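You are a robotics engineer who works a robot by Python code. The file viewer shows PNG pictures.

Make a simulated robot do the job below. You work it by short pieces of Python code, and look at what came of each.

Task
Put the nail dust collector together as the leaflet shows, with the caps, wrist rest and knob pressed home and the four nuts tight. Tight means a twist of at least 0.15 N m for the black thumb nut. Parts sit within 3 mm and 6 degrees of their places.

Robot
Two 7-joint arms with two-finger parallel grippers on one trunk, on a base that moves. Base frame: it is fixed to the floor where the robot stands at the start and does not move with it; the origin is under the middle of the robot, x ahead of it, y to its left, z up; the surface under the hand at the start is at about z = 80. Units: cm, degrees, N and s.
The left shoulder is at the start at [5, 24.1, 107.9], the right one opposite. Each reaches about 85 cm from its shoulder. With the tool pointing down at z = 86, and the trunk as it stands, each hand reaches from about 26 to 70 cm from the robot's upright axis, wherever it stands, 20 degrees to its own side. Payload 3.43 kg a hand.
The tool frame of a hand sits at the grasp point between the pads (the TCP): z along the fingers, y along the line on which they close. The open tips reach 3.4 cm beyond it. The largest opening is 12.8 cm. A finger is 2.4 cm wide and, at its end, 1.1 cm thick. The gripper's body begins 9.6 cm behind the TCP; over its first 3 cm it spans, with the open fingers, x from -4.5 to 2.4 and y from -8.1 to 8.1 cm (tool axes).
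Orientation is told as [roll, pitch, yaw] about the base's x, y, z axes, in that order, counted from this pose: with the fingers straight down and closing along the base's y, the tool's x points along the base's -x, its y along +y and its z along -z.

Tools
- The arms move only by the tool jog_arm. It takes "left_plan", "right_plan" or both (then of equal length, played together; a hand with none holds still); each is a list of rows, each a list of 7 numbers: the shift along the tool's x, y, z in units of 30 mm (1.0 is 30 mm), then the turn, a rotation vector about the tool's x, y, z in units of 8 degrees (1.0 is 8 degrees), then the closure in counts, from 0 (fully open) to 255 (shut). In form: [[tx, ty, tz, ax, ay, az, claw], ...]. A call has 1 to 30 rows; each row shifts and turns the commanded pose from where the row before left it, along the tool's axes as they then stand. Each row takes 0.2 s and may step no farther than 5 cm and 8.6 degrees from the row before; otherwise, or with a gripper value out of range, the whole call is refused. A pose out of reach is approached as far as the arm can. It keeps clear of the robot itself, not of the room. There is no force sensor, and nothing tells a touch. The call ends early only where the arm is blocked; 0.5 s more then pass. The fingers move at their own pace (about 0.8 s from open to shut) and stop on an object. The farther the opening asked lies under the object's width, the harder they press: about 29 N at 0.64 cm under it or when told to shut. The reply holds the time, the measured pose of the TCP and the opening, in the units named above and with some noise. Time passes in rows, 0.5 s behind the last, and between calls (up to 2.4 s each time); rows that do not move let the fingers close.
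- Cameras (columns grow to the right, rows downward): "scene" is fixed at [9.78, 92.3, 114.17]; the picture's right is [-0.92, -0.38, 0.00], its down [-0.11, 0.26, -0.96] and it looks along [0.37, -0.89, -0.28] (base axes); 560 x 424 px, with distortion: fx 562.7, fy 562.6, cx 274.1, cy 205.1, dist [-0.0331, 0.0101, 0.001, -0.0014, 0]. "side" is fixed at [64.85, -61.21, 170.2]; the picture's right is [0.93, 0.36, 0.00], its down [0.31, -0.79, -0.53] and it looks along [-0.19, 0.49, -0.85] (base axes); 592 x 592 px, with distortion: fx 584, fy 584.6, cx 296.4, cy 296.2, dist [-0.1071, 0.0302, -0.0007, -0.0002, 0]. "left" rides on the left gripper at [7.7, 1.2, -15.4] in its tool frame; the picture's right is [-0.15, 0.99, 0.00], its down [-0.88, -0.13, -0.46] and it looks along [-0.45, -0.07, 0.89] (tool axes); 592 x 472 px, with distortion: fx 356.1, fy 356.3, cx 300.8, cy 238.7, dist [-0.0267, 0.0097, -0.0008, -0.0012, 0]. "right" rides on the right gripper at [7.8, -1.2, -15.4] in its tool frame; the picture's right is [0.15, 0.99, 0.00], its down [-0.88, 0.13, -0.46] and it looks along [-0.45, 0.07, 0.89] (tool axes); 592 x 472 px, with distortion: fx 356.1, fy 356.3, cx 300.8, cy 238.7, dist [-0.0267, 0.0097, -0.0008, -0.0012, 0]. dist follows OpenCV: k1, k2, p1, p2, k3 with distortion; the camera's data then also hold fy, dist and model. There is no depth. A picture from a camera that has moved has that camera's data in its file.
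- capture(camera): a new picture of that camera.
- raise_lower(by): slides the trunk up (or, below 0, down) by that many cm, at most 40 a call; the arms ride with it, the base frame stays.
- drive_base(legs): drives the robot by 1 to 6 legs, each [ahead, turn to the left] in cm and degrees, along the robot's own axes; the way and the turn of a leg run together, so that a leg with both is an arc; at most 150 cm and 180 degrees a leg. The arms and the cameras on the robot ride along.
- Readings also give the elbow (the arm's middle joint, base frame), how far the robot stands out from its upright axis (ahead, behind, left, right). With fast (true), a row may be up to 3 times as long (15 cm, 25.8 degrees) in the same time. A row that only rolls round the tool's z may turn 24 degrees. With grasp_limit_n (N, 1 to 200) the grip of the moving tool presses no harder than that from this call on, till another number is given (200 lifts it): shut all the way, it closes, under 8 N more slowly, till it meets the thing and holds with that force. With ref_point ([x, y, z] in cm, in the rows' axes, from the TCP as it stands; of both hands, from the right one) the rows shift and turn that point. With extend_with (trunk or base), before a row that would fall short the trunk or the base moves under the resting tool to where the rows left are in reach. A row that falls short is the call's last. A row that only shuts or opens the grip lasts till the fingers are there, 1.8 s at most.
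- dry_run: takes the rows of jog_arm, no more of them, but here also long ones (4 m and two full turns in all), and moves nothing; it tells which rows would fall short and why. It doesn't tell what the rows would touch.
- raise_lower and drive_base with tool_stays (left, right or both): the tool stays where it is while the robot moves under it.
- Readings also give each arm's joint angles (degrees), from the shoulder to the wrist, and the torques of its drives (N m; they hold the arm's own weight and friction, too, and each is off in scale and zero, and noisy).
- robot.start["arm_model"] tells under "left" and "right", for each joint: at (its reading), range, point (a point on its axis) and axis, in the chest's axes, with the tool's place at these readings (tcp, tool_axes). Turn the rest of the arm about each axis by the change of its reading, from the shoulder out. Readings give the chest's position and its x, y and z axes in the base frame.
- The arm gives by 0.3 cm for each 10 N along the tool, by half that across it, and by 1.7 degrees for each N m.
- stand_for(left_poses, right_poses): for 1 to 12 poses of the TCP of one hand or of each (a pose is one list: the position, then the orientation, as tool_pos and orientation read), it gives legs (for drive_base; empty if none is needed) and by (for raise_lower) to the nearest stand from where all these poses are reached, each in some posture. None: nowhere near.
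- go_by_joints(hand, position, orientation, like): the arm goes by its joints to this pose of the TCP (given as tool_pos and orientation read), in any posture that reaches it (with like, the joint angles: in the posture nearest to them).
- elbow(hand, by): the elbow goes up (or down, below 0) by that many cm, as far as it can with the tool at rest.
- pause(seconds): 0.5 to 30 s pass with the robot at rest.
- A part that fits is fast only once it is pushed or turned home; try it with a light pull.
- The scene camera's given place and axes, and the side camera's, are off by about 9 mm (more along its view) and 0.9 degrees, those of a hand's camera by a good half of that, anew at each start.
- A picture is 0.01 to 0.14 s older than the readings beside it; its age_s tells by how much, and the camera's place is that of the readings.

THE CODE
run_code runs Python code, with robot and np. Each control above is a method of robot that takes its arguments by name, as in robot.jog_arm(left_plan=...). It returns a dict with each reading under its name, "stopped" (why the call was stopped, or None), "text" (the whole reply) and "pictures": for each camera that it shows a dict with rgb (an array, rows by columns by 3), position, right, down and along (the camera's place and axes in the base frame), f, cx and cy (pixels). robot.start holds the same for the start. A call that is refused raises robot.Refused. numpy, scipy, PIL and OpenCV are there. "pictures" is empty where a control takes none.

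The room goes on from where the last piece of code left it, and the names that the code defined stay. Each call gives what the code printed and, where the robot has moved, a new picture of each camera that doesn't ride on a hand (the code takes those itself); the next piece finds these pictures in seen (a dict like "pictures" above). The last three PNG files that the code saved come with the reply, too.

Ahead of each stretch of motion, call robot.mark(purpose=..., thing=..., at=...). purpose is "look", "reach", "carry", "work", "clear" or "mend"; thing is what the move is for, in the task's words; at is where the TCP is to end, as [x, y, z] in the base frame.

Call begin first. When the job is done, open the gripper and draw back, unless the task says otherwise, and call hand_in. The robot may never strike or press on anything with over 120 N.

Request:
begin()

```text
The code runs in /workdir/runs/start0.
clock: 0.0
left_tool_pos: [42.17, 12.91, 108.51]
left_orientation: [0.0, 0.0, 0.1]
left_finger_gap: 12.8
left_joint angles: [111.5, 28.8, -73.8, 90.7, -68.9, 115.2, -110.5]
left_joint torques: [13.72, -0.26, 6.9, -1.62, 0.13, 0.1, 0.04]
left_elbow: [31.03, 37.41, 118.69]
right_tool_pos: [33.06, -17.14, 108.72]
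right_orientation: [0.0, 0.0, 0.0]
right_finger_gap: 12.81
right_joint angles: [114.3, 41.7, -69.6, 111.2, -56.9, 115.2, -99.5]
right_joint torques: [9.38, -1.59, 4.66, -2.64, 0.06, -0.03, 0.04]
right_elbow: [26.88, -43.49, 118.52]
trunk travel left (down, up): [-25.0, 15.1]
robot x, y, heading: [-0.22, -0.08, 0.3]
stands out: [46.6, 28.0, 44.2, 50.0]
chest position: [0.08, 0.02, 107.9]
chest axes: [[1.0, 0.0, 0.0], [0.0, 1.0, 0.0], [0.0, 0.0, 1.0]]
at 0 s; pictures: scene, side
```

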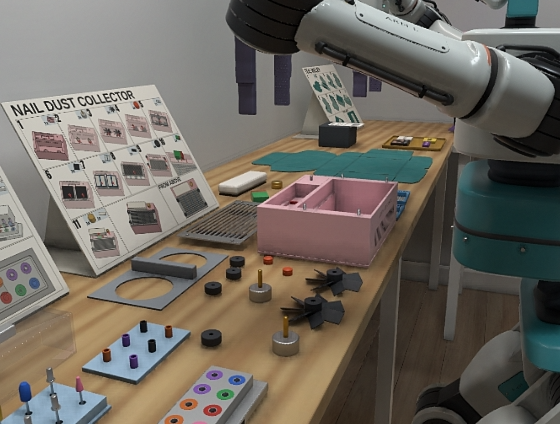

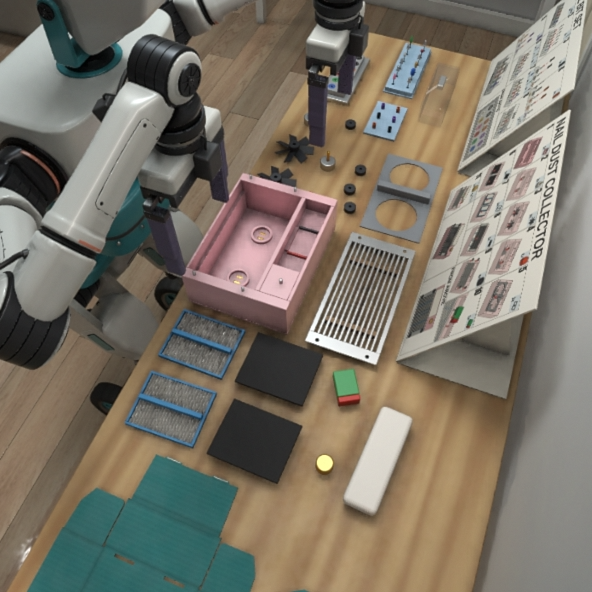

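```python
import numpy as np, cv2, os
from PIL import Image
print(robot.start.keys())
print(robot.start['arm_model'])
P={}
for c in ['scene','side','left','right']:
    r=robot.capture(camera=c)
    p=r['pictures'][c]
    P[c]=p
    print(c,{k:v for k,v in p.items() if k!='rgb'})
    Image.fromarray(p['rgb']).save(f'p_{c}.png')
def up(rgb,box,s,name):
    x0,y0,x1,y1=box
    im=Image.fromarray(rgb[y0:y1,x0:x1]).resize((int((x1-x0)*s),int((y1-y0)*s)),Image.LANCZOS)
    im.save(name)
up(P['scene']['rgb'],(0,80,230,290),5,'a.png')
Image.fromarray(P['left']['rgb']).resize((1184,944),Image.LANCZOS).save('b.png')
Image.fromarray(P['right']['rgb']).resize((1184,944),Image.LANCZOS).save('c.png')
print(os.getcwd())
```

```text
dict_keys(['stopped', 'text', 'clock', 'left_tool_pos', 'left_orientation', 'left_finger_gap', 'left_joint angles', 'left_joint torques', 'left_elbow', 'right_tool_pos', 'right_orientation', 'right_finger_gap', 'right_joint angles', 'right_joint torques', 'right_elbow', 'trunk travel left (down, up)', 'robot x, y, heading', 'stands out', 'chest position', 'chest axes', 'pictures', 'arm_model'])
{'left': {'at': [111.46, 28.79, -73.76, 90.67, -68.9, 115.16, -110.54], 'range': [[-66.0, 170.0], [-23.0, 147.0], [-147.0, 147.0], [2.0, 144.0], [-164.0, 164.0], [-115.0, 115.0], [-172.0, 172.0]], 'point': [[5.0, 17.67, 0.0], [5.0, 24.11, 0.0], [12.59, 28.59, 2.98], [30.94, 37.36, 10.8], [35.64, 30.17, 15.54], [42.13, 12.9, 24.22], [42.13, 12.89, 18.72]], 'axis': [[0.0, -1.0, 0.0], [-0.3659, 0.0, 0.9307], [-0.8156, -0.4816, -0.3207], [0.4766, -0.2451, -0.8443], [-0.3185, 0.847, -0.4256], [0.9361, 0.3519, -0.0002], [0.0, 0.0005, 1.0]], 'slides': [False, False, False, False, False, False, False], 'tcp': [42.13, 12.88, 0.62], 'tool_axes': [[-1.0, -0.001, 0.0], [-0.001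, 1.0, -0.0005], [0.0, -0.0005, -1.0]]}, 'right': {'at': [114.33, 41.69, -69.56, 111.16, -56.89, 115.16, -99.53], 'range': [[-66.0, 170.0], [-23.0, 147.0], [-147.0, 147.0], [2.0, 144.0], [-164.0, 164.0], [-115.0, 115.0], [-172.0, 172.0]], 'point': [[5.0, -17.68, 0.0], [5.0, -24.12, 0.0], [11.33, -30.3, 2.86], [26.94, -43.34, 10.69], [29.96, -35.5, 15.76], [33.01, -17.29, 24.43], [33.01, -17.29, 18.93]], 'axis': [[0.0, -1.0, 0.0], [0.4119, 0.0, -0.9112], [0.6804, -0.6651, 0.3076], [-0.5977, -0.2608, 0.7581], [0.1499, 0.8926, 0.4252], [-0.9862, 0.1655, 0.0001], [-0.0001, 0.0001, -1.0]], 'slides': [False, False, False, False, False, False, False], 'tcp': [33.01, -17.29, 0.83], 'tool_axes': [[-1.0, 0.0, 0.0001], [0.0, 1.0, 0.0001], [-0.0001, 0.0001, -1.0]]}}
scene {'position': array([  9.78,  92.3 , 114.17]), 'right': array([-0.923 , -0.3848,  0.    ]), 'down': array([-0.1066,  0.2557, -0.9609]), 'along': array([ 0.3697, -0.8869, -0.2771]), 'f': 562.7, 'cx': 274.1, 'cy': 205.1, 'fy': 562.6, 'dist': array([-0.0331,  0.0101,  0.001 , -0.0014,  0.    ]), 'model': 'radial', 'age_s': 0.063}
side {'position': array([ 64.85, -61.21, 170.2 ]), 'right': array([0.9317, 0.3633, 0.    ]), 'down': array([ 0.309 , -0.7925, -0.5258]), 'along': array([-0.191 ,  0.4899, -0.8506]), 'f': 584.0, 'cx': 296.4, 'cy': 296.2, 'fy': 584.6, 'dist': array([-0.1071,  0.0302, -0.0007, -0.0002,  0.    ]), 'model': 'radial', 'age_s': 0.062}
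left {'position': array([ 34.27,  14.06, 123.79]), 'right': array([ 0.1454,  0.9894, -0.0011]), 'down': array([ 0.881 , -0.129 ,  0.4552]), 'along': array([ 0.4503, -0.0672, -0.8904]), 'f': 356.1, 'cx': 300.8, 'cy': 238.7, 'fy': 356.3, 'dist': array([-0.0267,  0.0097, -0.0008, -0.0012,  0.    ]), 'model': 'radial', 'age_s': 0.031}
right {'position': array([ 25.29, -18.42, 124.05]), 'right': array([-1.468e-01,  9.892e-01, -8.000e-04]), 'down': array([0.8795, 0.1308, 0.4577]), 'along': array([ 0.4528,  0.0664, -0.8892]), 'f': 356.1, 'cx': 300.8, 'cy': 238.7, 'fy': 356.3, 'dist': array([-0.0267,  0.0097, -0.0008, -0.0012,  0.    ]), 'model': 'radial', 'age_s': 0.027}
/workdir/runs/start0
at 0 s; pictures: a.png, b.png, c.png
```

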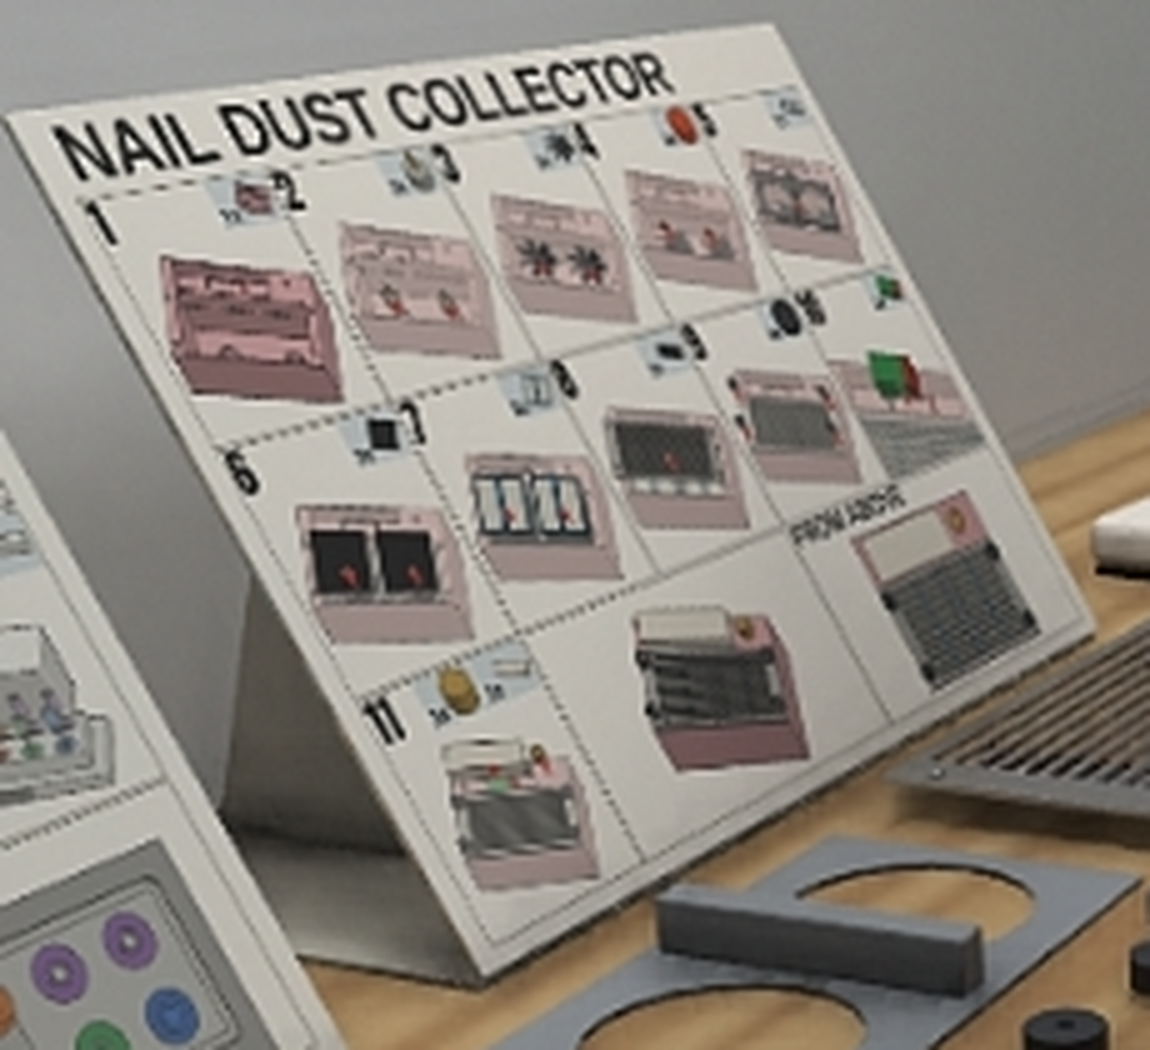

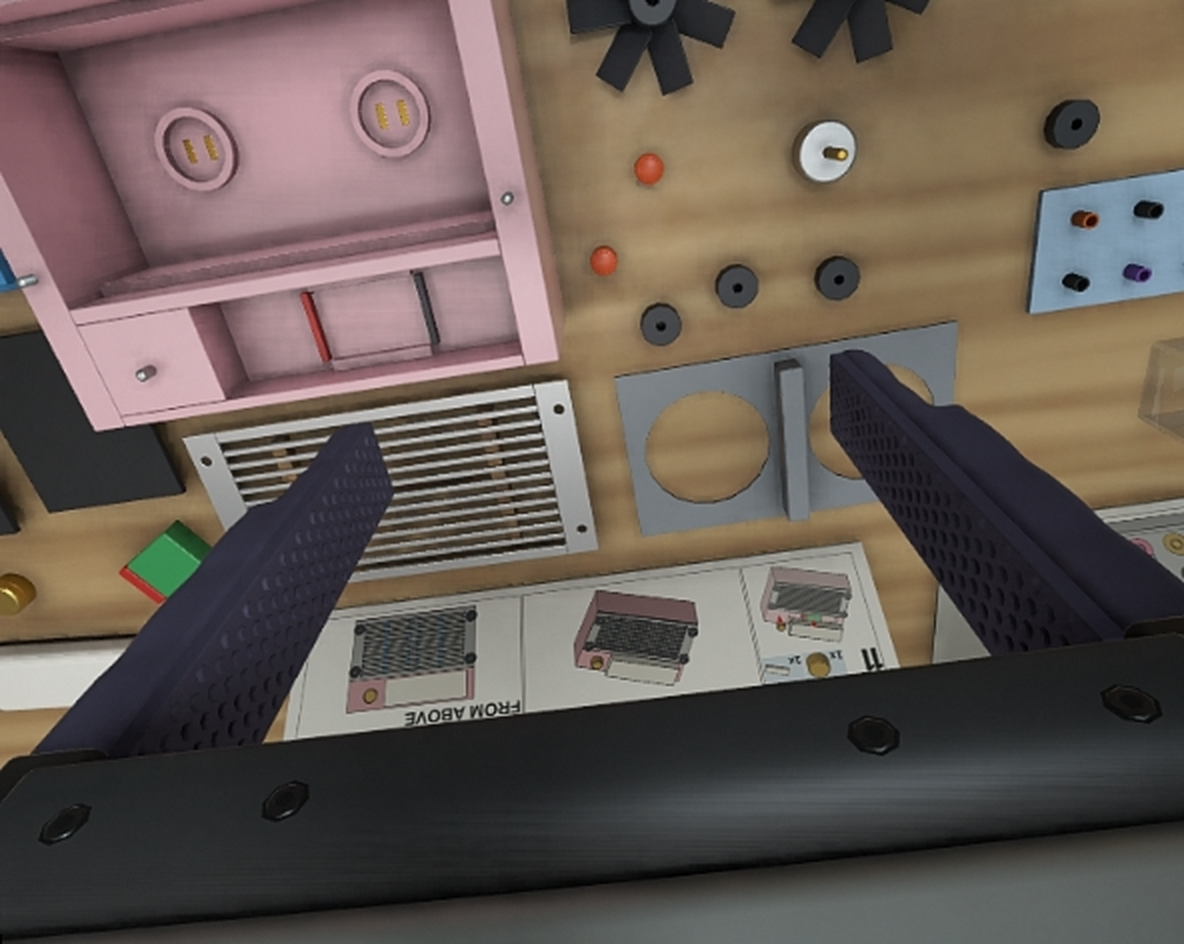

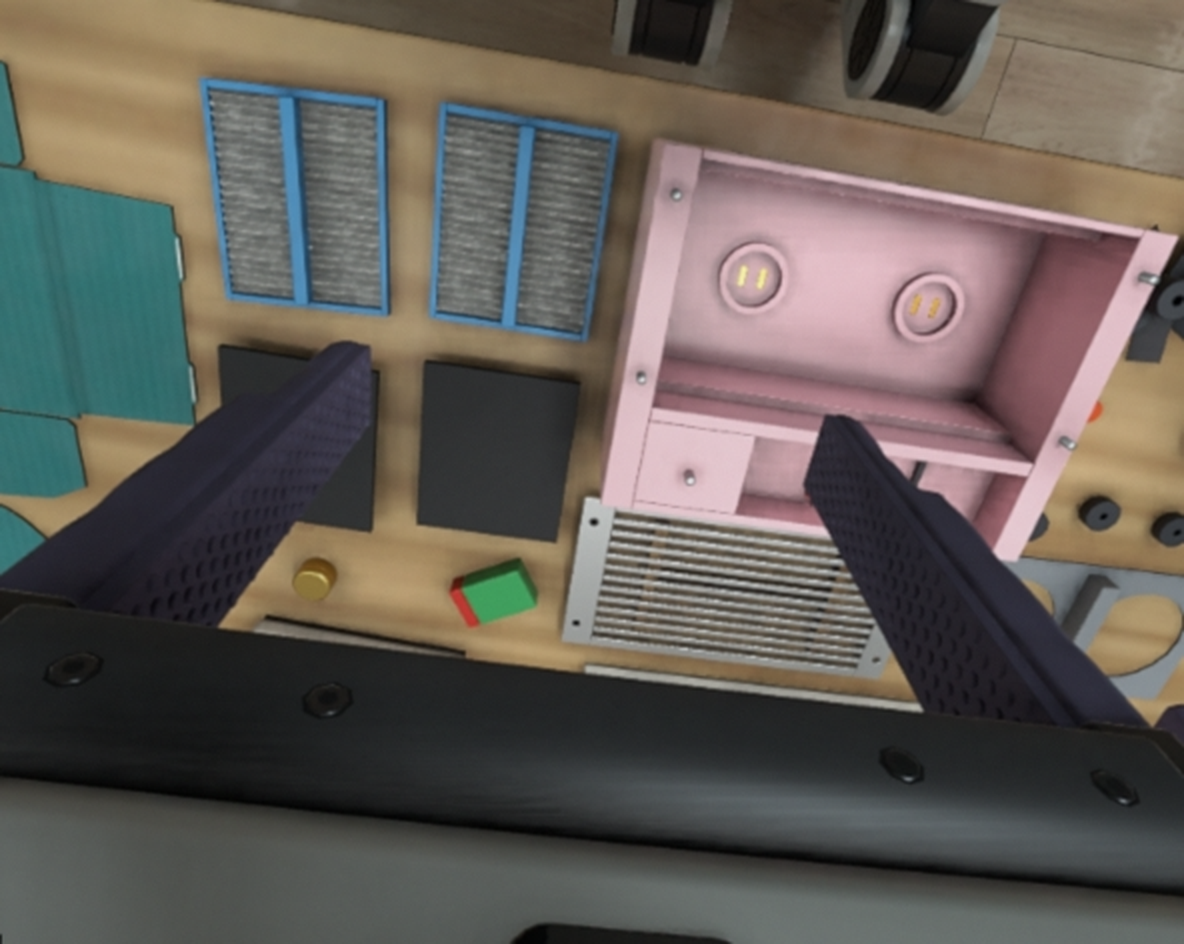

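```python
def cap(c,n=6):
    acc=None
    for i in range(n):
        p=robot.capture(camera=c)['pictures'][c]
        acc=p['rgb'].astype(float) if acc is None else acc+p['rgb']
    p=dict(p); p['rgb']=np.clip(acc/n+0.5,0,255).astype(np.uint8)
    return p
P={c:cap(c,8) for c in ['scene','side','left','right']}
P0=dict(P)
print(robot.capture(camera='side')['text'])
def Kof(p): return np.array([[p['f'],0,p['cx']],[0,p['fy'],p['cy']],[0,0,1]])
def Rof(p): return np.array([p['right'],p['down'],p['along']])
def proj(p,X):
    X=np.atleast_2d(np.array(X,float))
    Xc=(X-p['position'])@Rof(p).T
    uv,_=cv2.projectPoints(Xc.reshape(-1,1,3),np.zeros(3),np.zeros(3),Kof(p),np.array(p['dist'],float))
    return uv.reshape(-1,2)
def ray(p,uv):
    uv=np.array(uv,float).reshape(-1,1,2)
    n=cv2.undistortPoints(uv,Kof(p),np.array(p['dist'],float)).reshape(-1,2)
    d=np.c_[n,np.ones(len(n))]@Rof(p)
    return d/np.linalg.norm(d,axis=1,keepdims=True)
def onz(p,uv,z):
    d=ray(p,uv); t=(z-p['position'][2])/d[:,2]
    return p['position']+d*t[:,None]
def tri(obs):
    A=np.zeros((3,3));b=np.zeros(3)
    for p,uv in obs:
        d=ray(p,uv)[0]; M=np.eye(3)-np.outer(d,d); A+=M; b+=M@p['position']
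    X=np.linalg.solve(A,b)
    return X,[np.round(proj(p,X)[0]-np.array(uv),1) for p,uv in obs]
# rectify leaflet
src=np.float32([[0.5,102],[154,84.5],[219,207],[97,276]])
W,H=1500,1150
M=cv2.getPerspectiveTransform(src,np.float32([[0,0],[W,0],[W,H],[0,H]]))
Image.fromarray(cv2.warpPerspective(P['scene']['rgb'],M,(W,H),flags=cv2.INTER_CUBIC)).save('a.png')
src=np.float32([[456,185],[567,110],[536,312],[398,361]])
src=np.float32([[567,110],[536,312],[398,361],[456,185]])
M=cv2.getPerspectiveTransform(src,np.float32([[0,0],[W,0],[W,H],[0,H]]))
Image.fromarray(cv2.warpPerspective(P['side']['rgb'],M,(W,H),flags=cv2.INTER_CUBIC)).save('b.png')
up(P['side']['rgb'],(110,110,460,530),3,'c.png')
```

```text
taken
at 0 s; pictures: a.png, b.png, c.png
```

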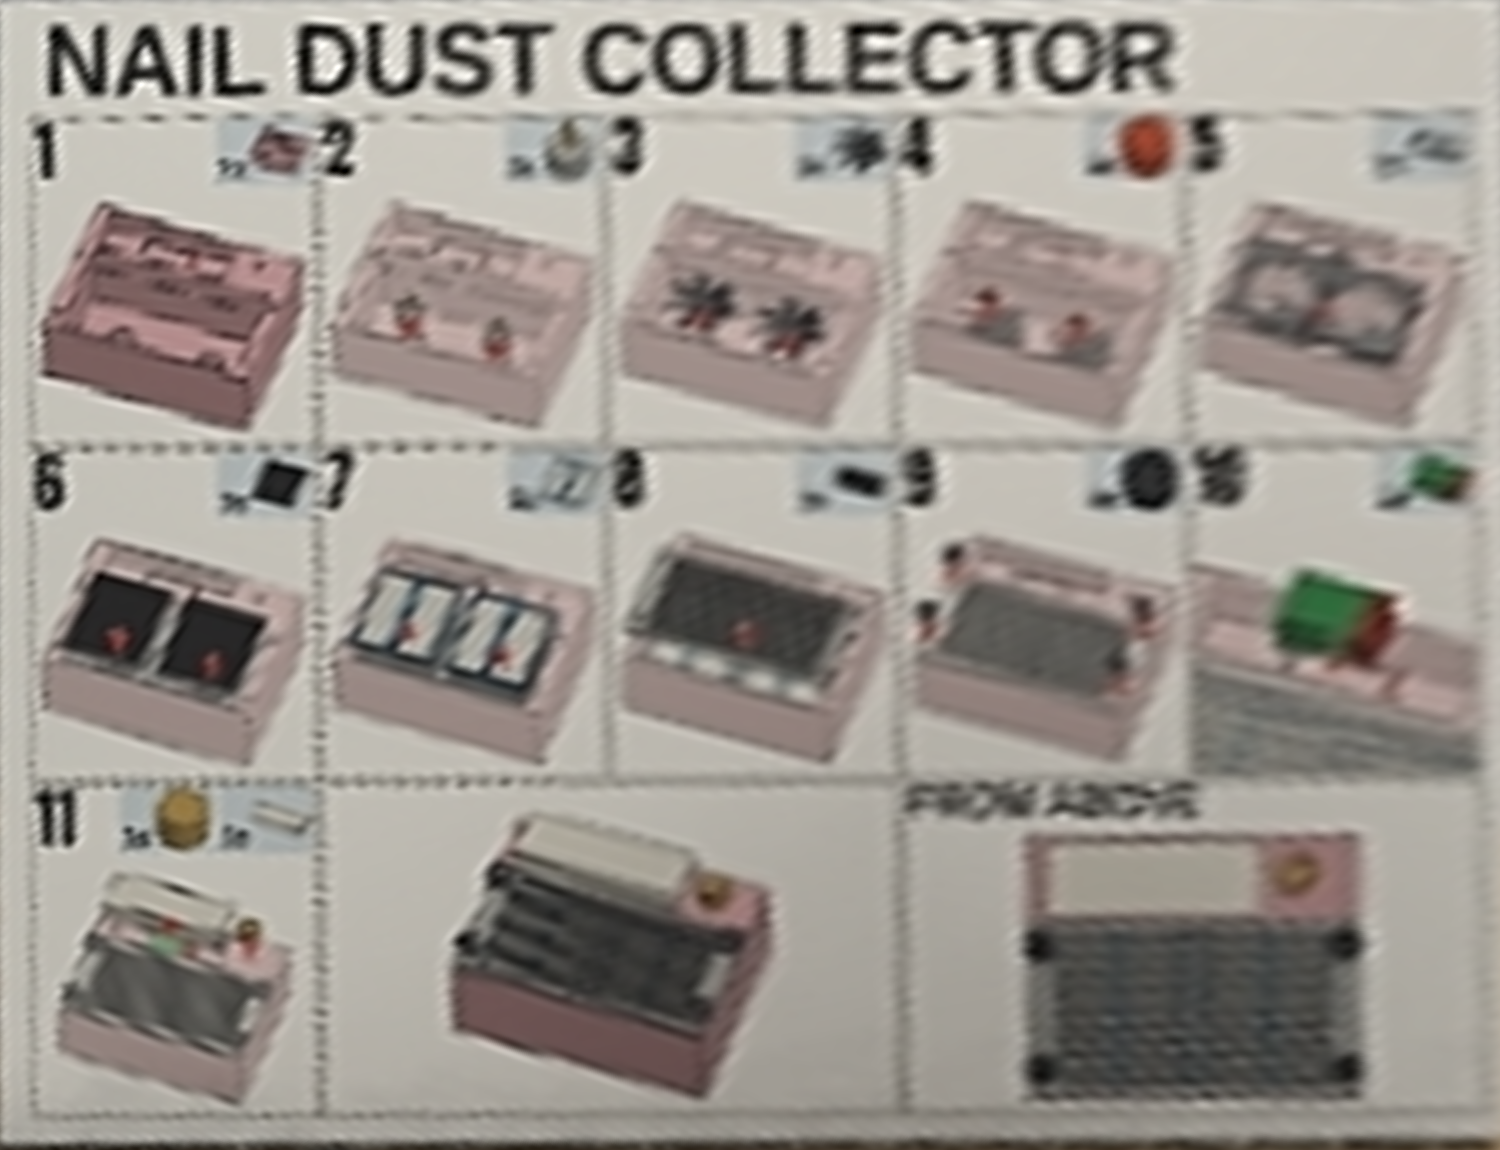

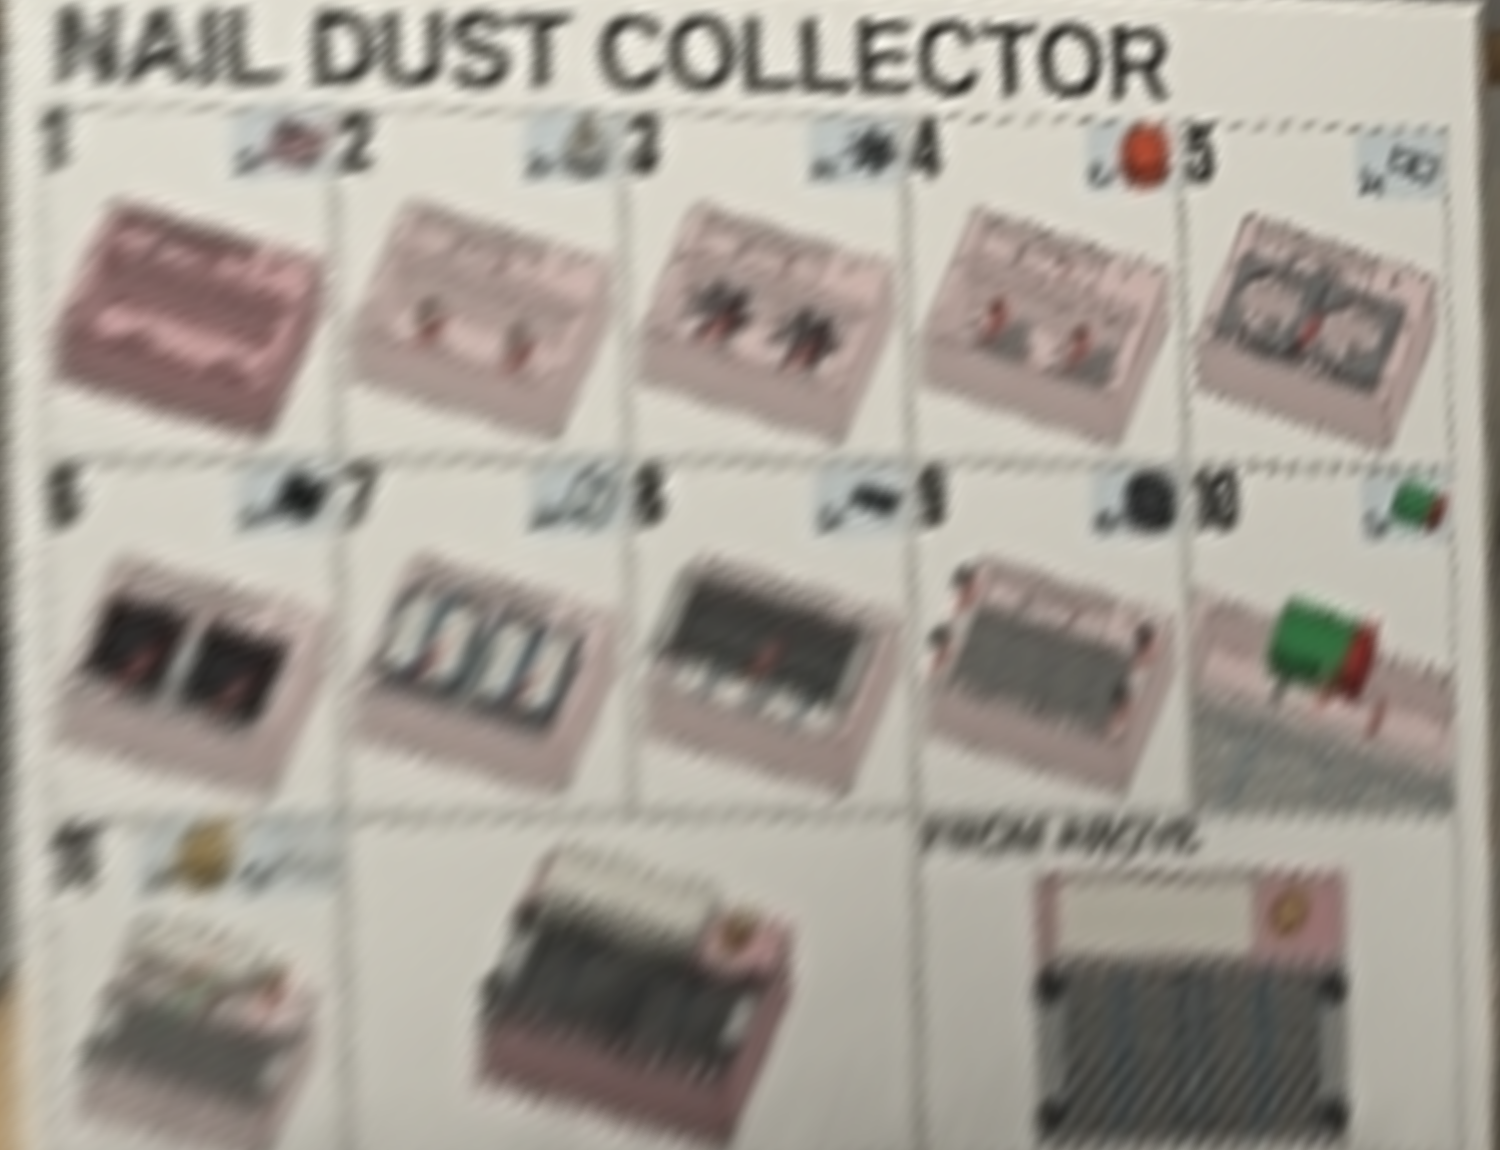

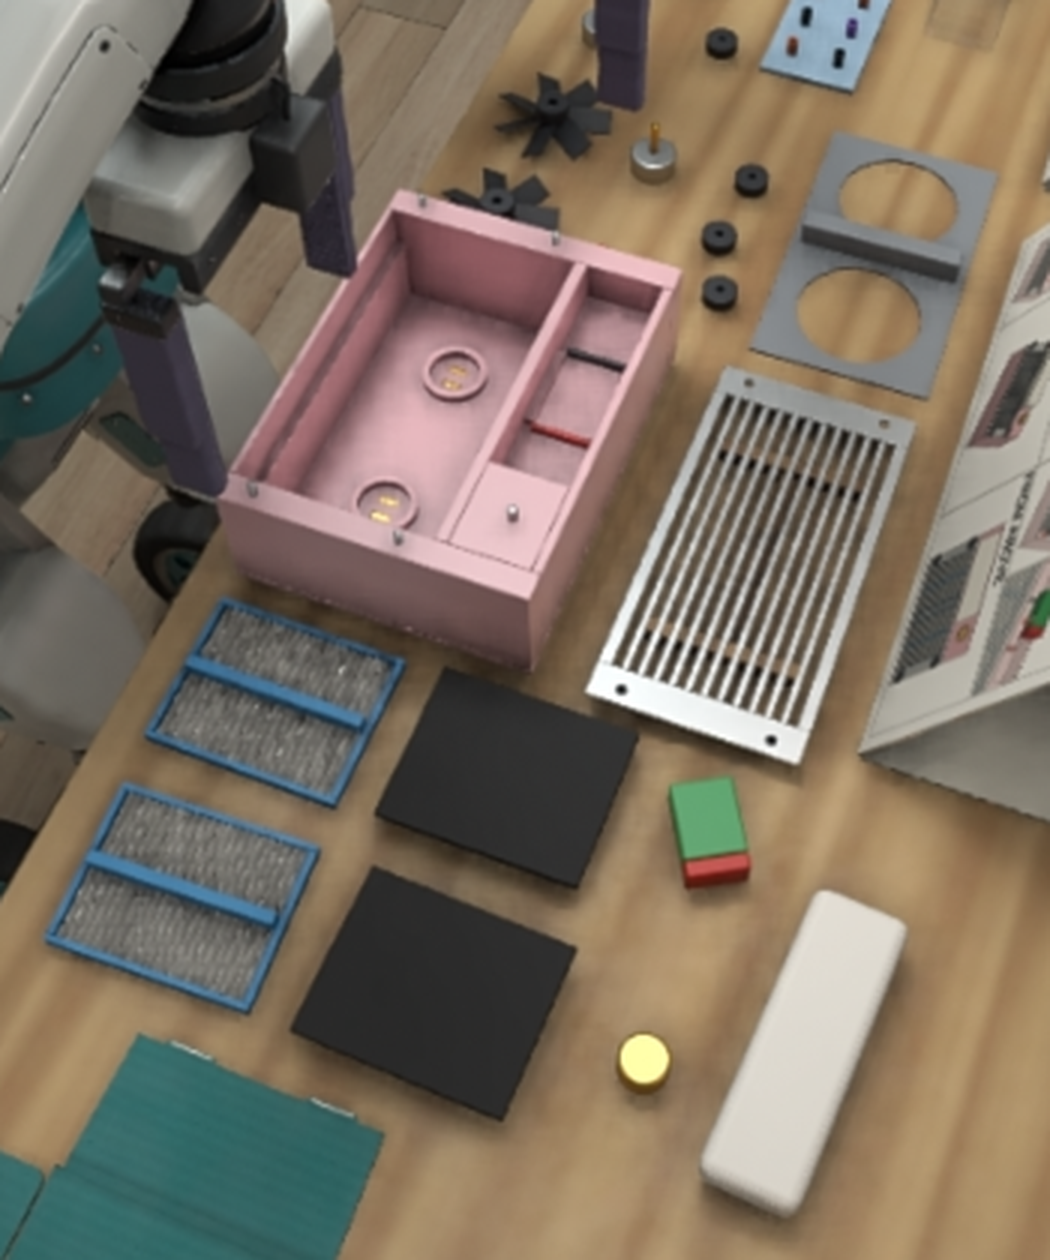

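```python
from PIL import ImageDraw
def zoom(p,box,s,name,pts=None,step=10,gamma=1.0,lines=None):
    rgb=p['rgb'] if isinstance(p,dict) else p
    x0,y0,x1,y1=[int(v) for v in box]
    x0=max(x0,0);y0=max(y0,0);x1=min(x1,rgb.shape[1]);y1=min(y1,rgb.shape[0])
    a=rgb[y0:y1,x0:x1]
    if gamma!=1: a=(255*(a/255.)**gamma).astype(np.uint8)
    im=Image.fromarray(a).resize((int((x1-x0)*s),int((y1-y0)*s)),Image.BICUBIC)
    d=ImageDraw.Draw(im)
    f=lambda u,v:((u-x0+0.5)*s,(v-y0+0.5)*s)
    if step:
        for x in range((x0//step+1)*step,x1,step):
            X=f(x,0)[0]; d.line([(X,0),(X,8)],fill=(255,255,0)); d.text((X+2,8),str(x),fill=(255,255,0))
        for y in range((y0//step+1)*step,y1,step):
            Y=f(0,y)[1]; d.line([(0,Y),(8,Y)],fill=(255,255,0)); d.text((10,Y-5),str(y),fill=(255,255,0))
    if pts is not None:
        for u,v in pts:
            X,Y=f(u,v); d.line([(X-5,Y),(X+5,Y)],fill=(0,255,0)); d.line([(X,Y-5),(X,Y+5)],fill=(0,255,0))
    if lines is not None:
        for L in lines:
            d.line([f(u,v) for u,v in L],fill=(0,255,255))
    if name: im.save(name)
    return im
zoom(P['scene'],(170,160,420,370),5,'a.png',gamma=0.8)
zoom(P['left'],(0,0,300,300),4,'b.png',gamma=0.8,step=20)
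zoom(P['left'],(270,0,570,300),4,'c.png',gamma=0.7,step=20)
```

```text
at 0 s; pictures: a.png, b.png, c.png
```

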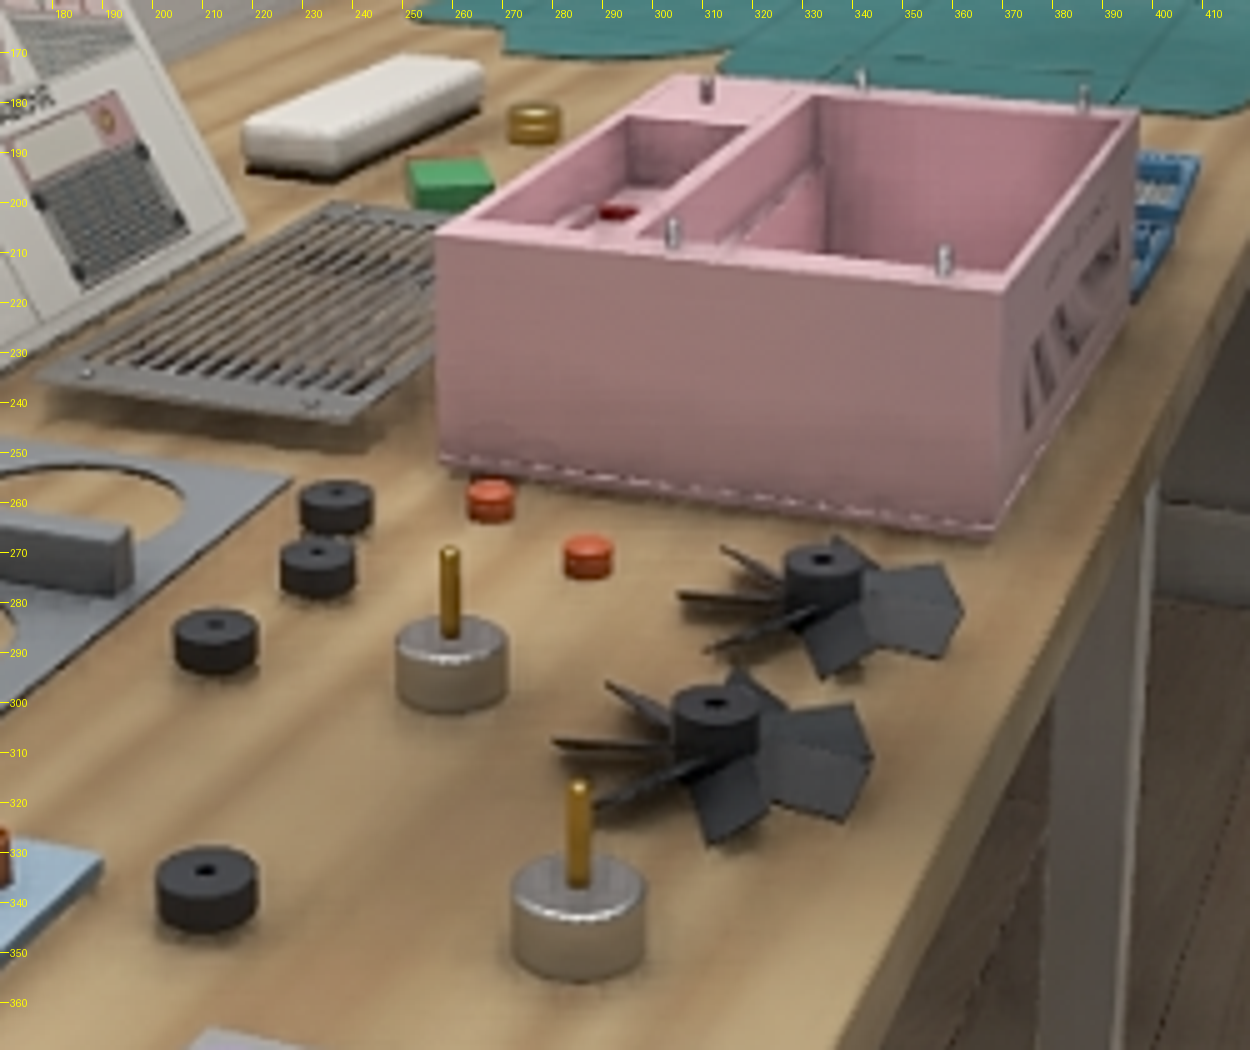

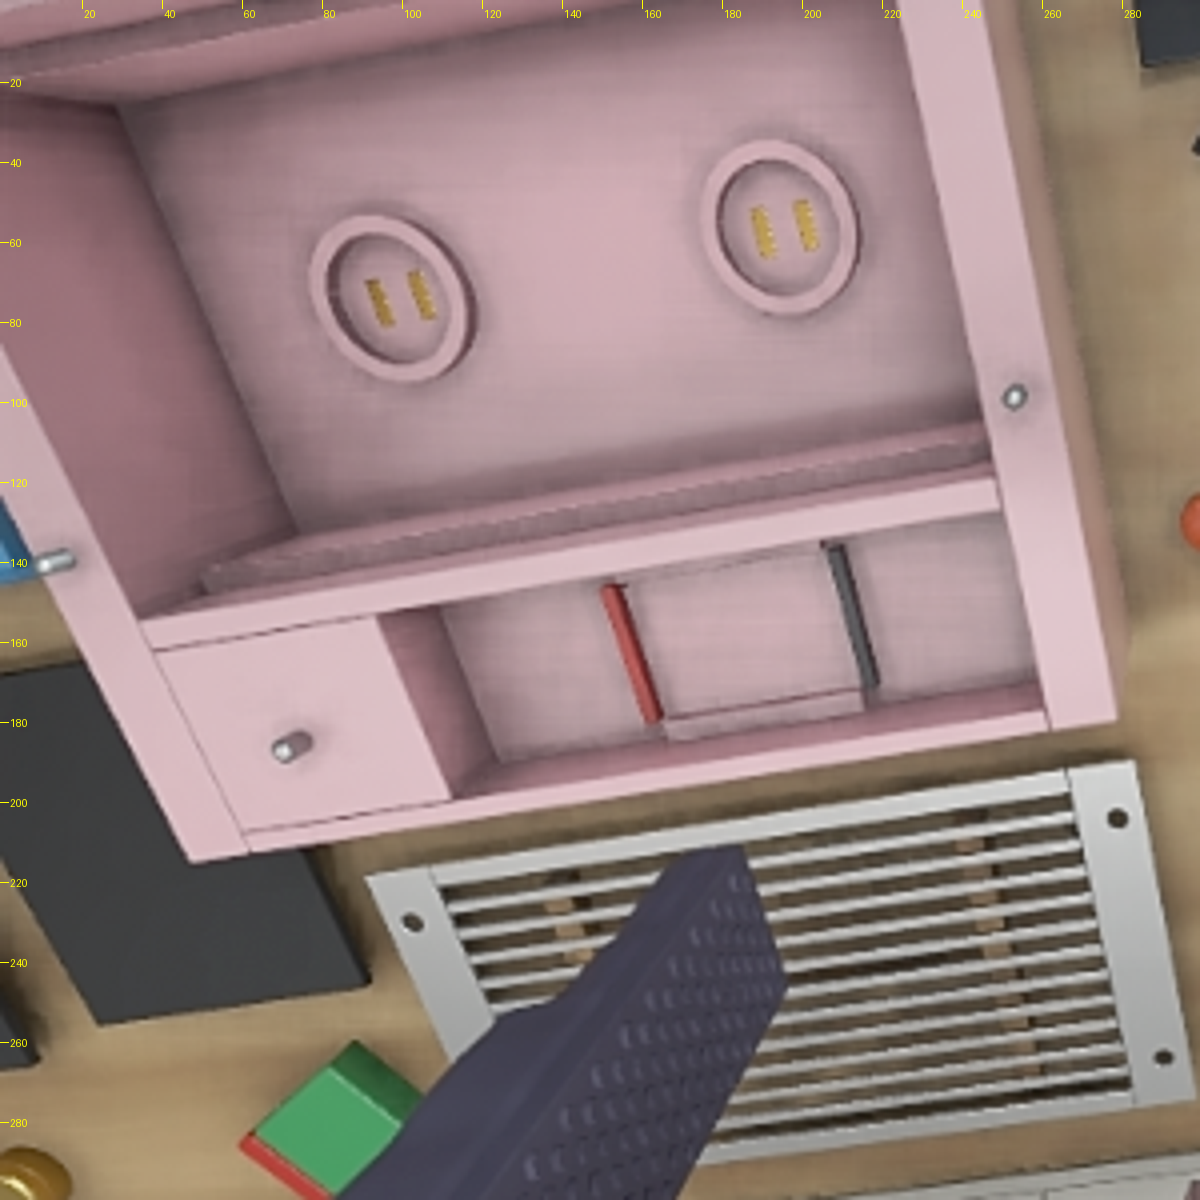

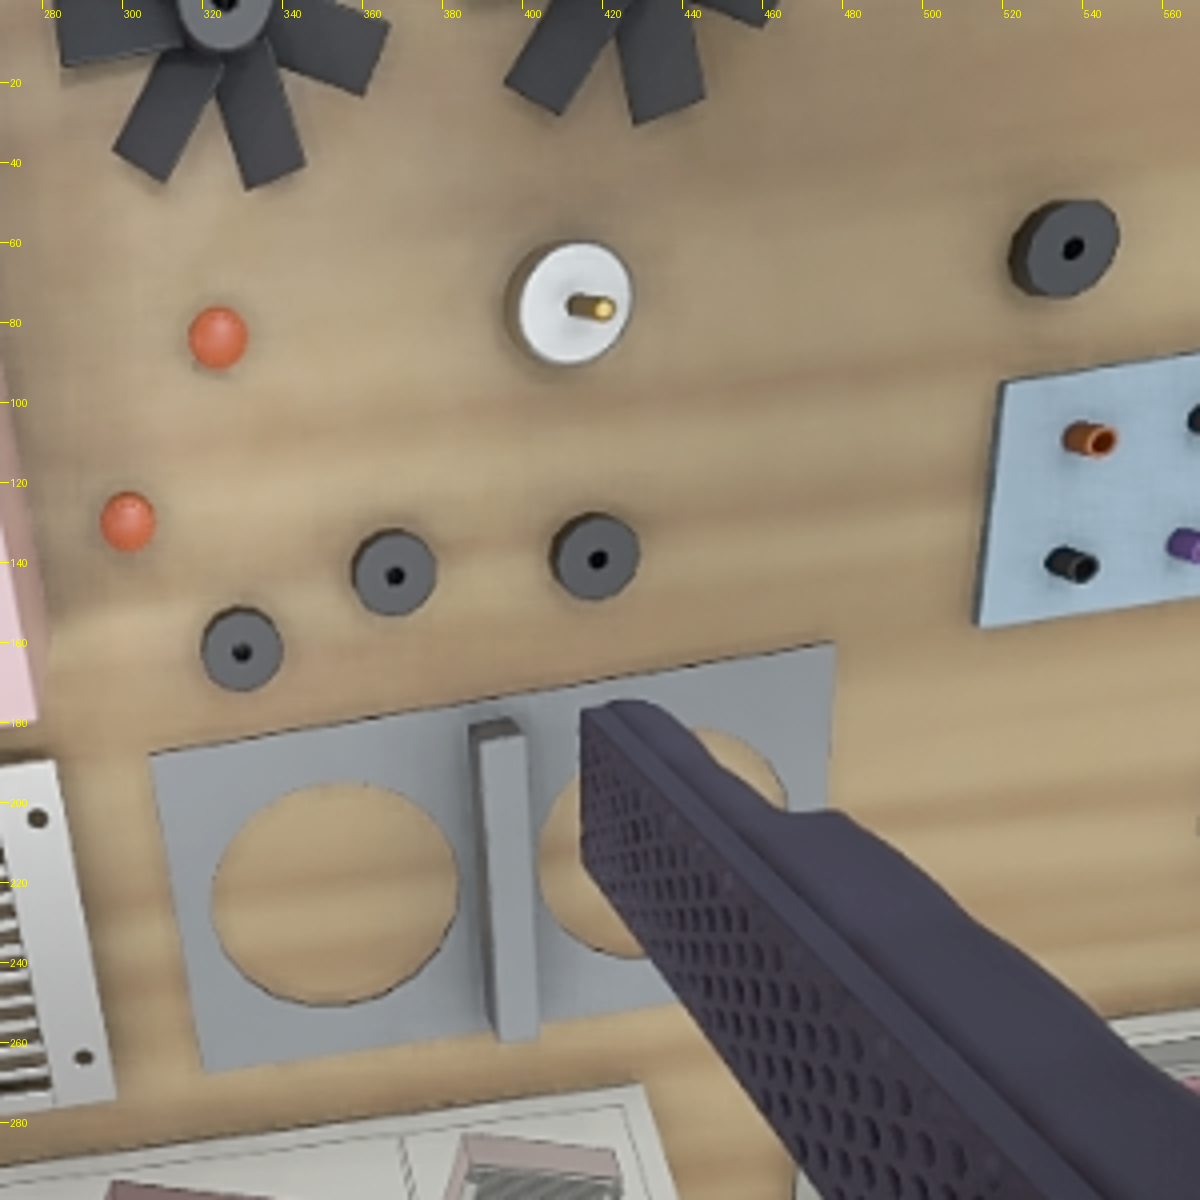

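```python
zoom(P['right'],(292,50,592,350),4,'a.png',gamma=0.9,step=20)
zoom(P['right'],(80,30,380,330),4,'b.png',gamma=0.8,step=20)
zoom(P['side'],(175,100,450,375),4,'c.png',gamma=0.9,step=20)
```

```text
at 0 s; pictures: a.png, b.png, c.png
```

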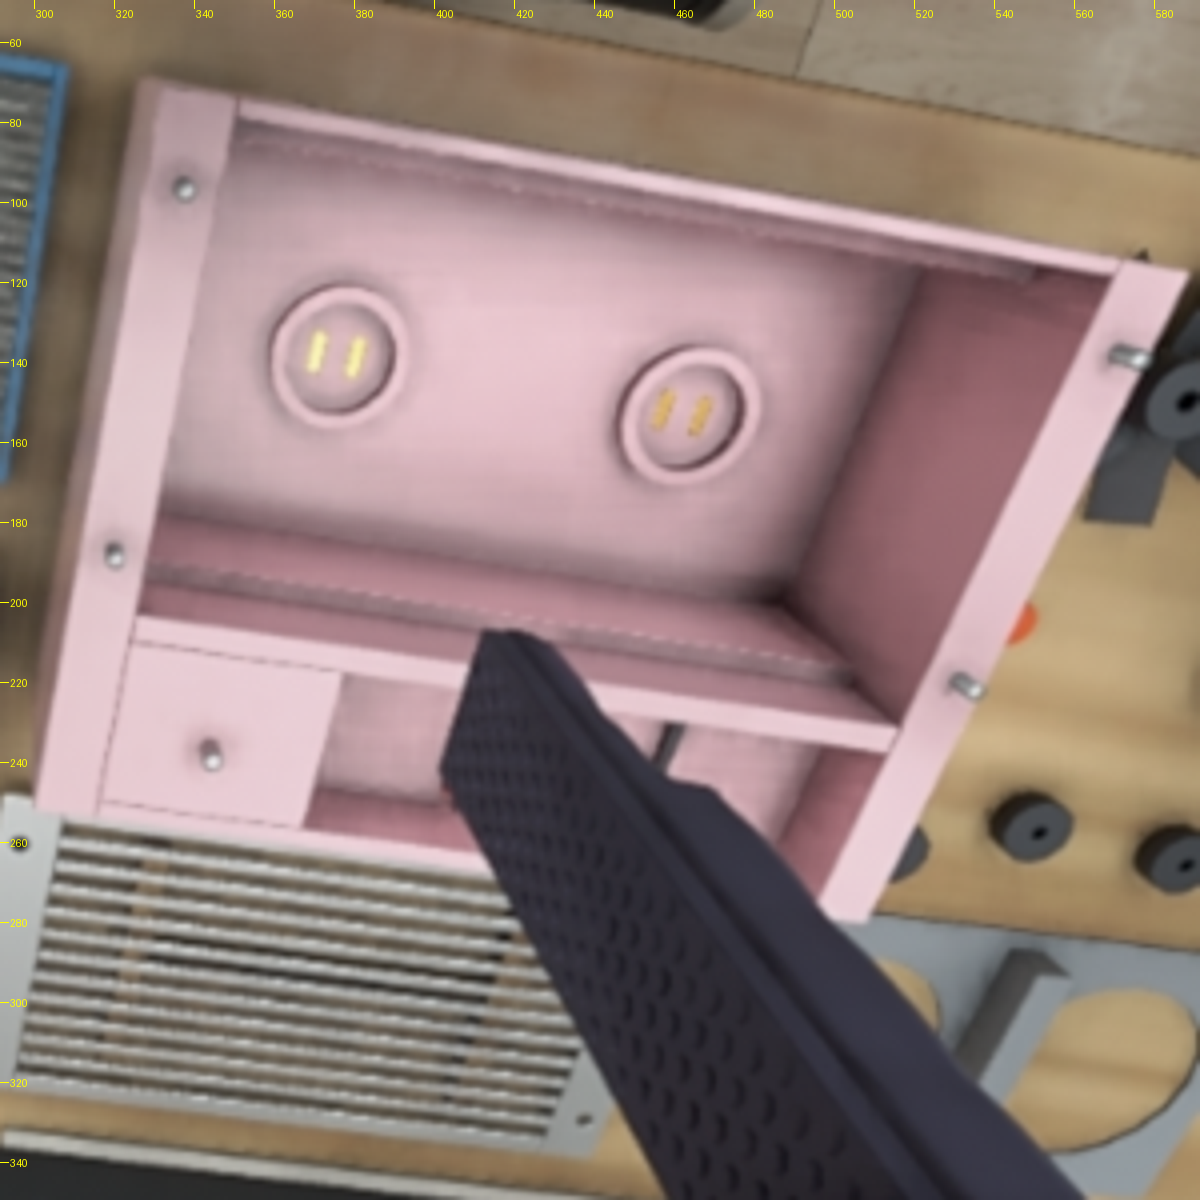

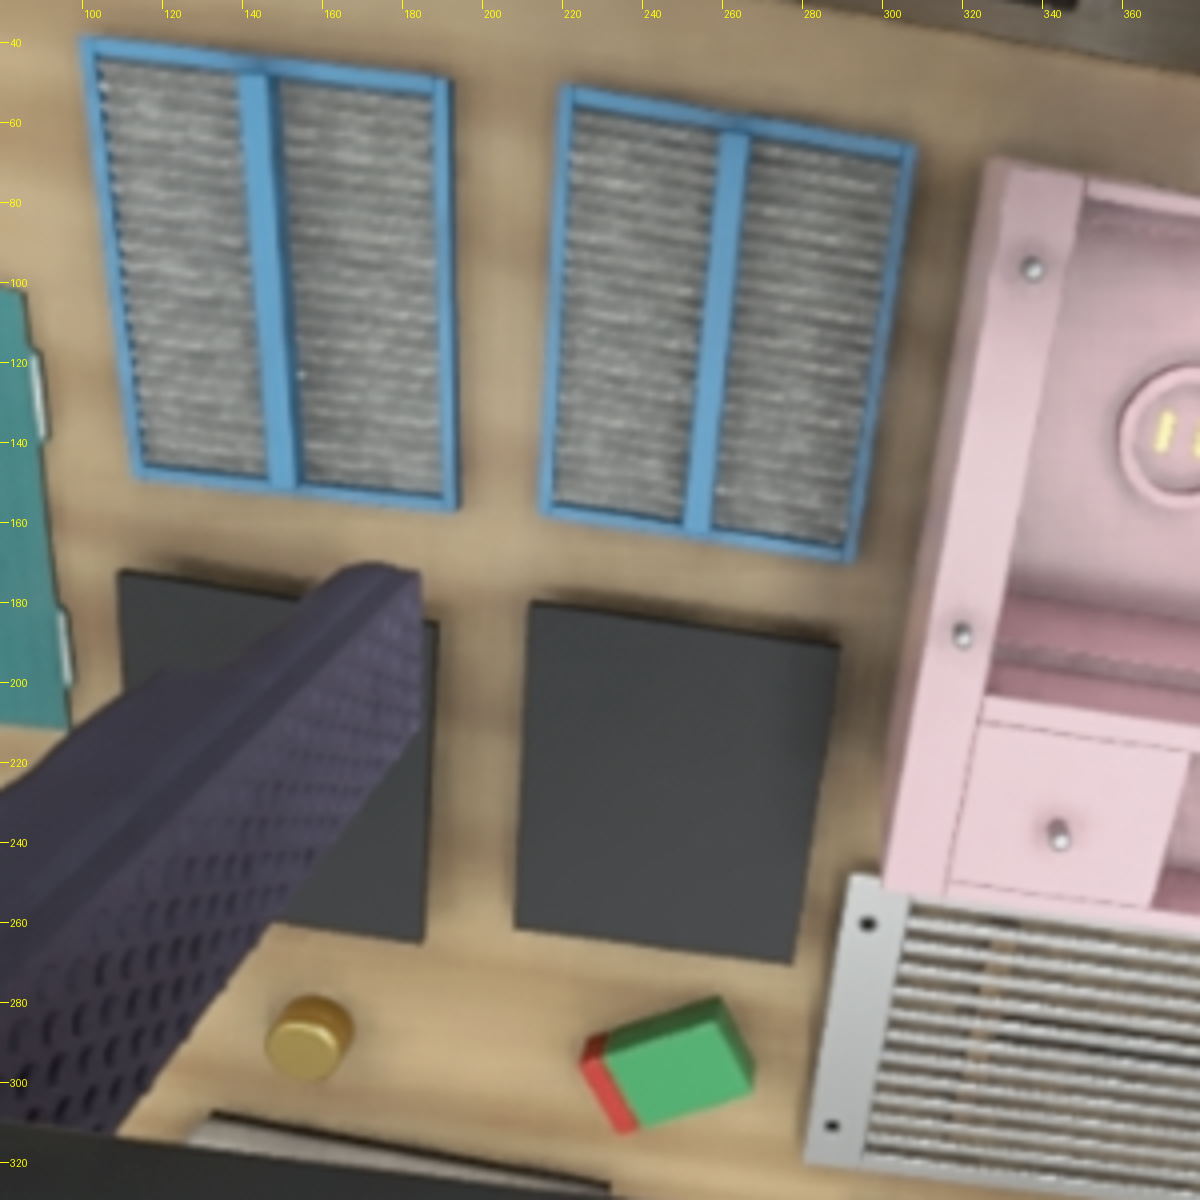

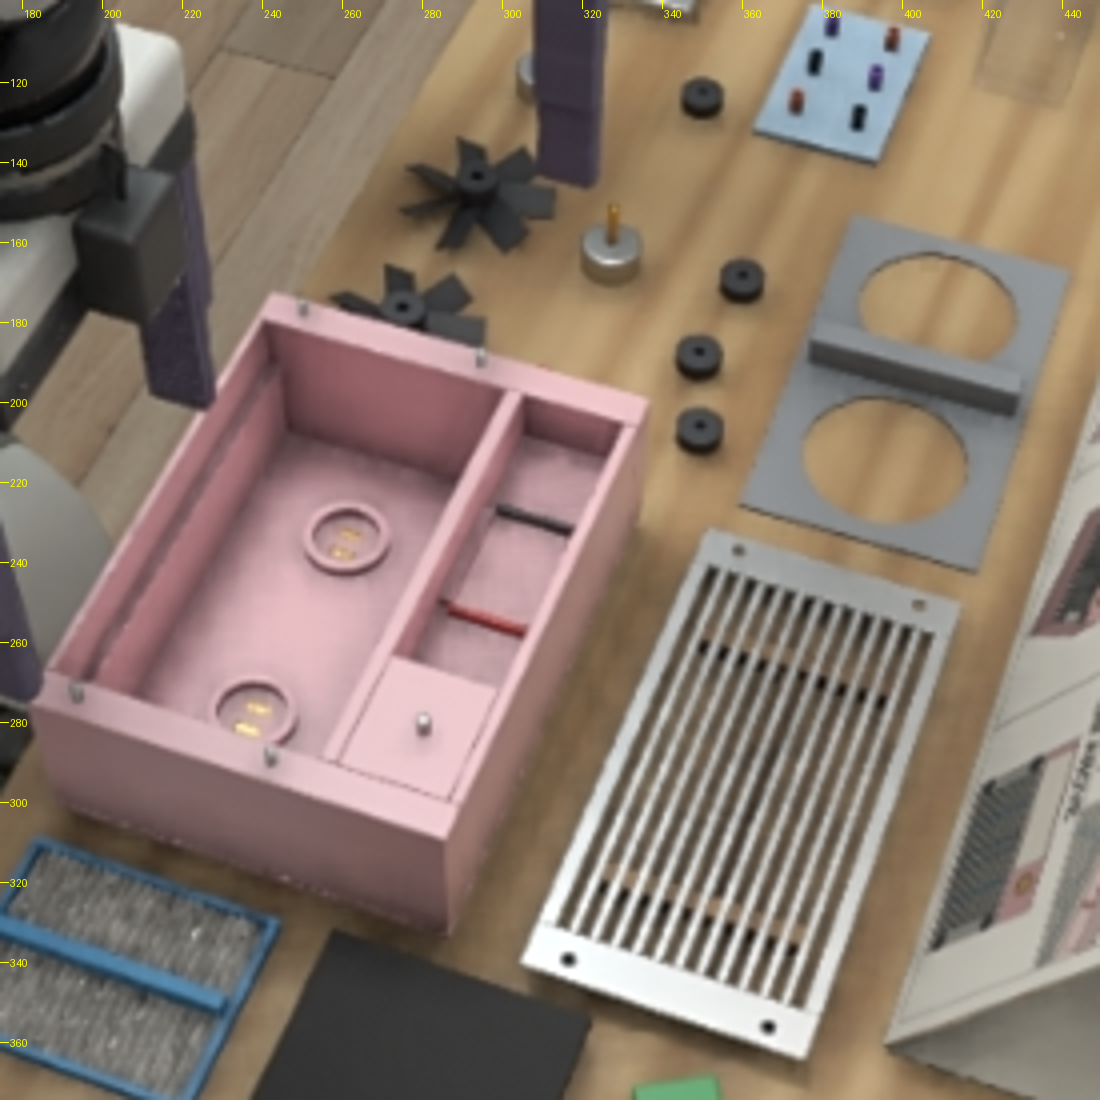

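```python
from scipy.spatial.transform import Rotation as Rot
from scipy.optimize import least_squares
R0=np.diag([-1.,1,-1])
def Rtool(o): return Rot.from_euler('xyz',o,degrees=True).as_matrix()@R0
def oriof(R): return Rot.from_matrix(R@R0.T).as_euler('xyz',degrees=True)
st=robot.start
for h in ['left','right']:
    R=Rtool(st[h+'_orientation']); t=np.array(st[h+'_tool_pos'])
    p=P[h]
    print(h,R.T@(p['position']-t),Rof(p)@R)
    pts=np.array([[sx*1.2,sy*6.4,3.4] for sy in(-1,1) for sx in (1,-1)])
    print(proj(p,t+pts@R.T))
r=robot.capture(camera='left'); print(r.keys()); 
for i in range(4):
    r=robot.capture(camera='left'); print(r['pictures']['left']['position'],r['pictures']['left']['along'],r.get('left_tool_pos'))
a=zoom(P['left'],(150,190,230,270),7,None,gamma=0.6);b=zoom(P['left'],(390,155,470,235),7,None,gamma=0.6)
c=zoom(P['right'],(130,155,210,235),7,None,gamma=0.6);d=zoom(P['right'],(380,190,460,270),7,None,gamma=0.6)
def mont(ims,name,cols=2):
    w=max(i.width for i in ims);h=max(i.height for i in ims)
    rows=(len(ims)+cols-1)//cols
    M=Image.new('RGB',(w*cols,h*rows))
    for k,i in enumerate(ims): M.paste(i,((k%cols)*w,(k//cols)*h))
    M.save(name)
mont([a,b,c,d],'a.png')
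mont([zoom(P['scene'],(220,20,320,130),6,None,gamma=0.6),zoom(P['side'],(285,50,385,160),6,None,gamma=0.6),zoom(P['side'],(135,170,235,280),6,None,gamma=0.6),zoom(P['scene'],(320,30,420,140),6,None,gamma=0.6)],'b.png')
```

```text
left [  7.89798084   1.16378634 -15.28      ] [[-0.14712661  0.98914472  0.0011    ]
 [-0.88077351 -0.13053744 -0.4552    ]
 [-0.45018203 -0.06798582  0.8904    ]]
[[186.59979967 210.15928888]
 [198.28383091 247.00775369]
 [414.47659882 178.18441474]
 [414.65446673 218.21769389]]
right [  7.77  -1.28 -15.33] [[ 1.468e-01  9.892e-01  8.000e-04]
 [-8.795e-01  1.308e-01 -4.577e-01]
 [-4.528e-01  6.640e-02  8.892e-01]]
[[189.96925378 174.82199765]
 [189.69095308 215.04896873]
 [417.86219373 207.11644906]
 [406.05522786 244.04581875]]
dict_keys(['stopped', 'text', 'taken', 'pictures'])
[ 34.27  14.06 123.79] [ 0.4503 -0.0672 -0.8904] None
[ 34.27  14.06 123.79] [ 0.4503 -0.0672 -0.8904] None
[ 34.27  14.06 123.79] [ 0.4503 -0.0672 -0.8904] None
[ 34.27  14.06 123.79] [ 0.4503 -0.0672 -0.8904] None
at 0 s; pictures: a.png, b.png
```

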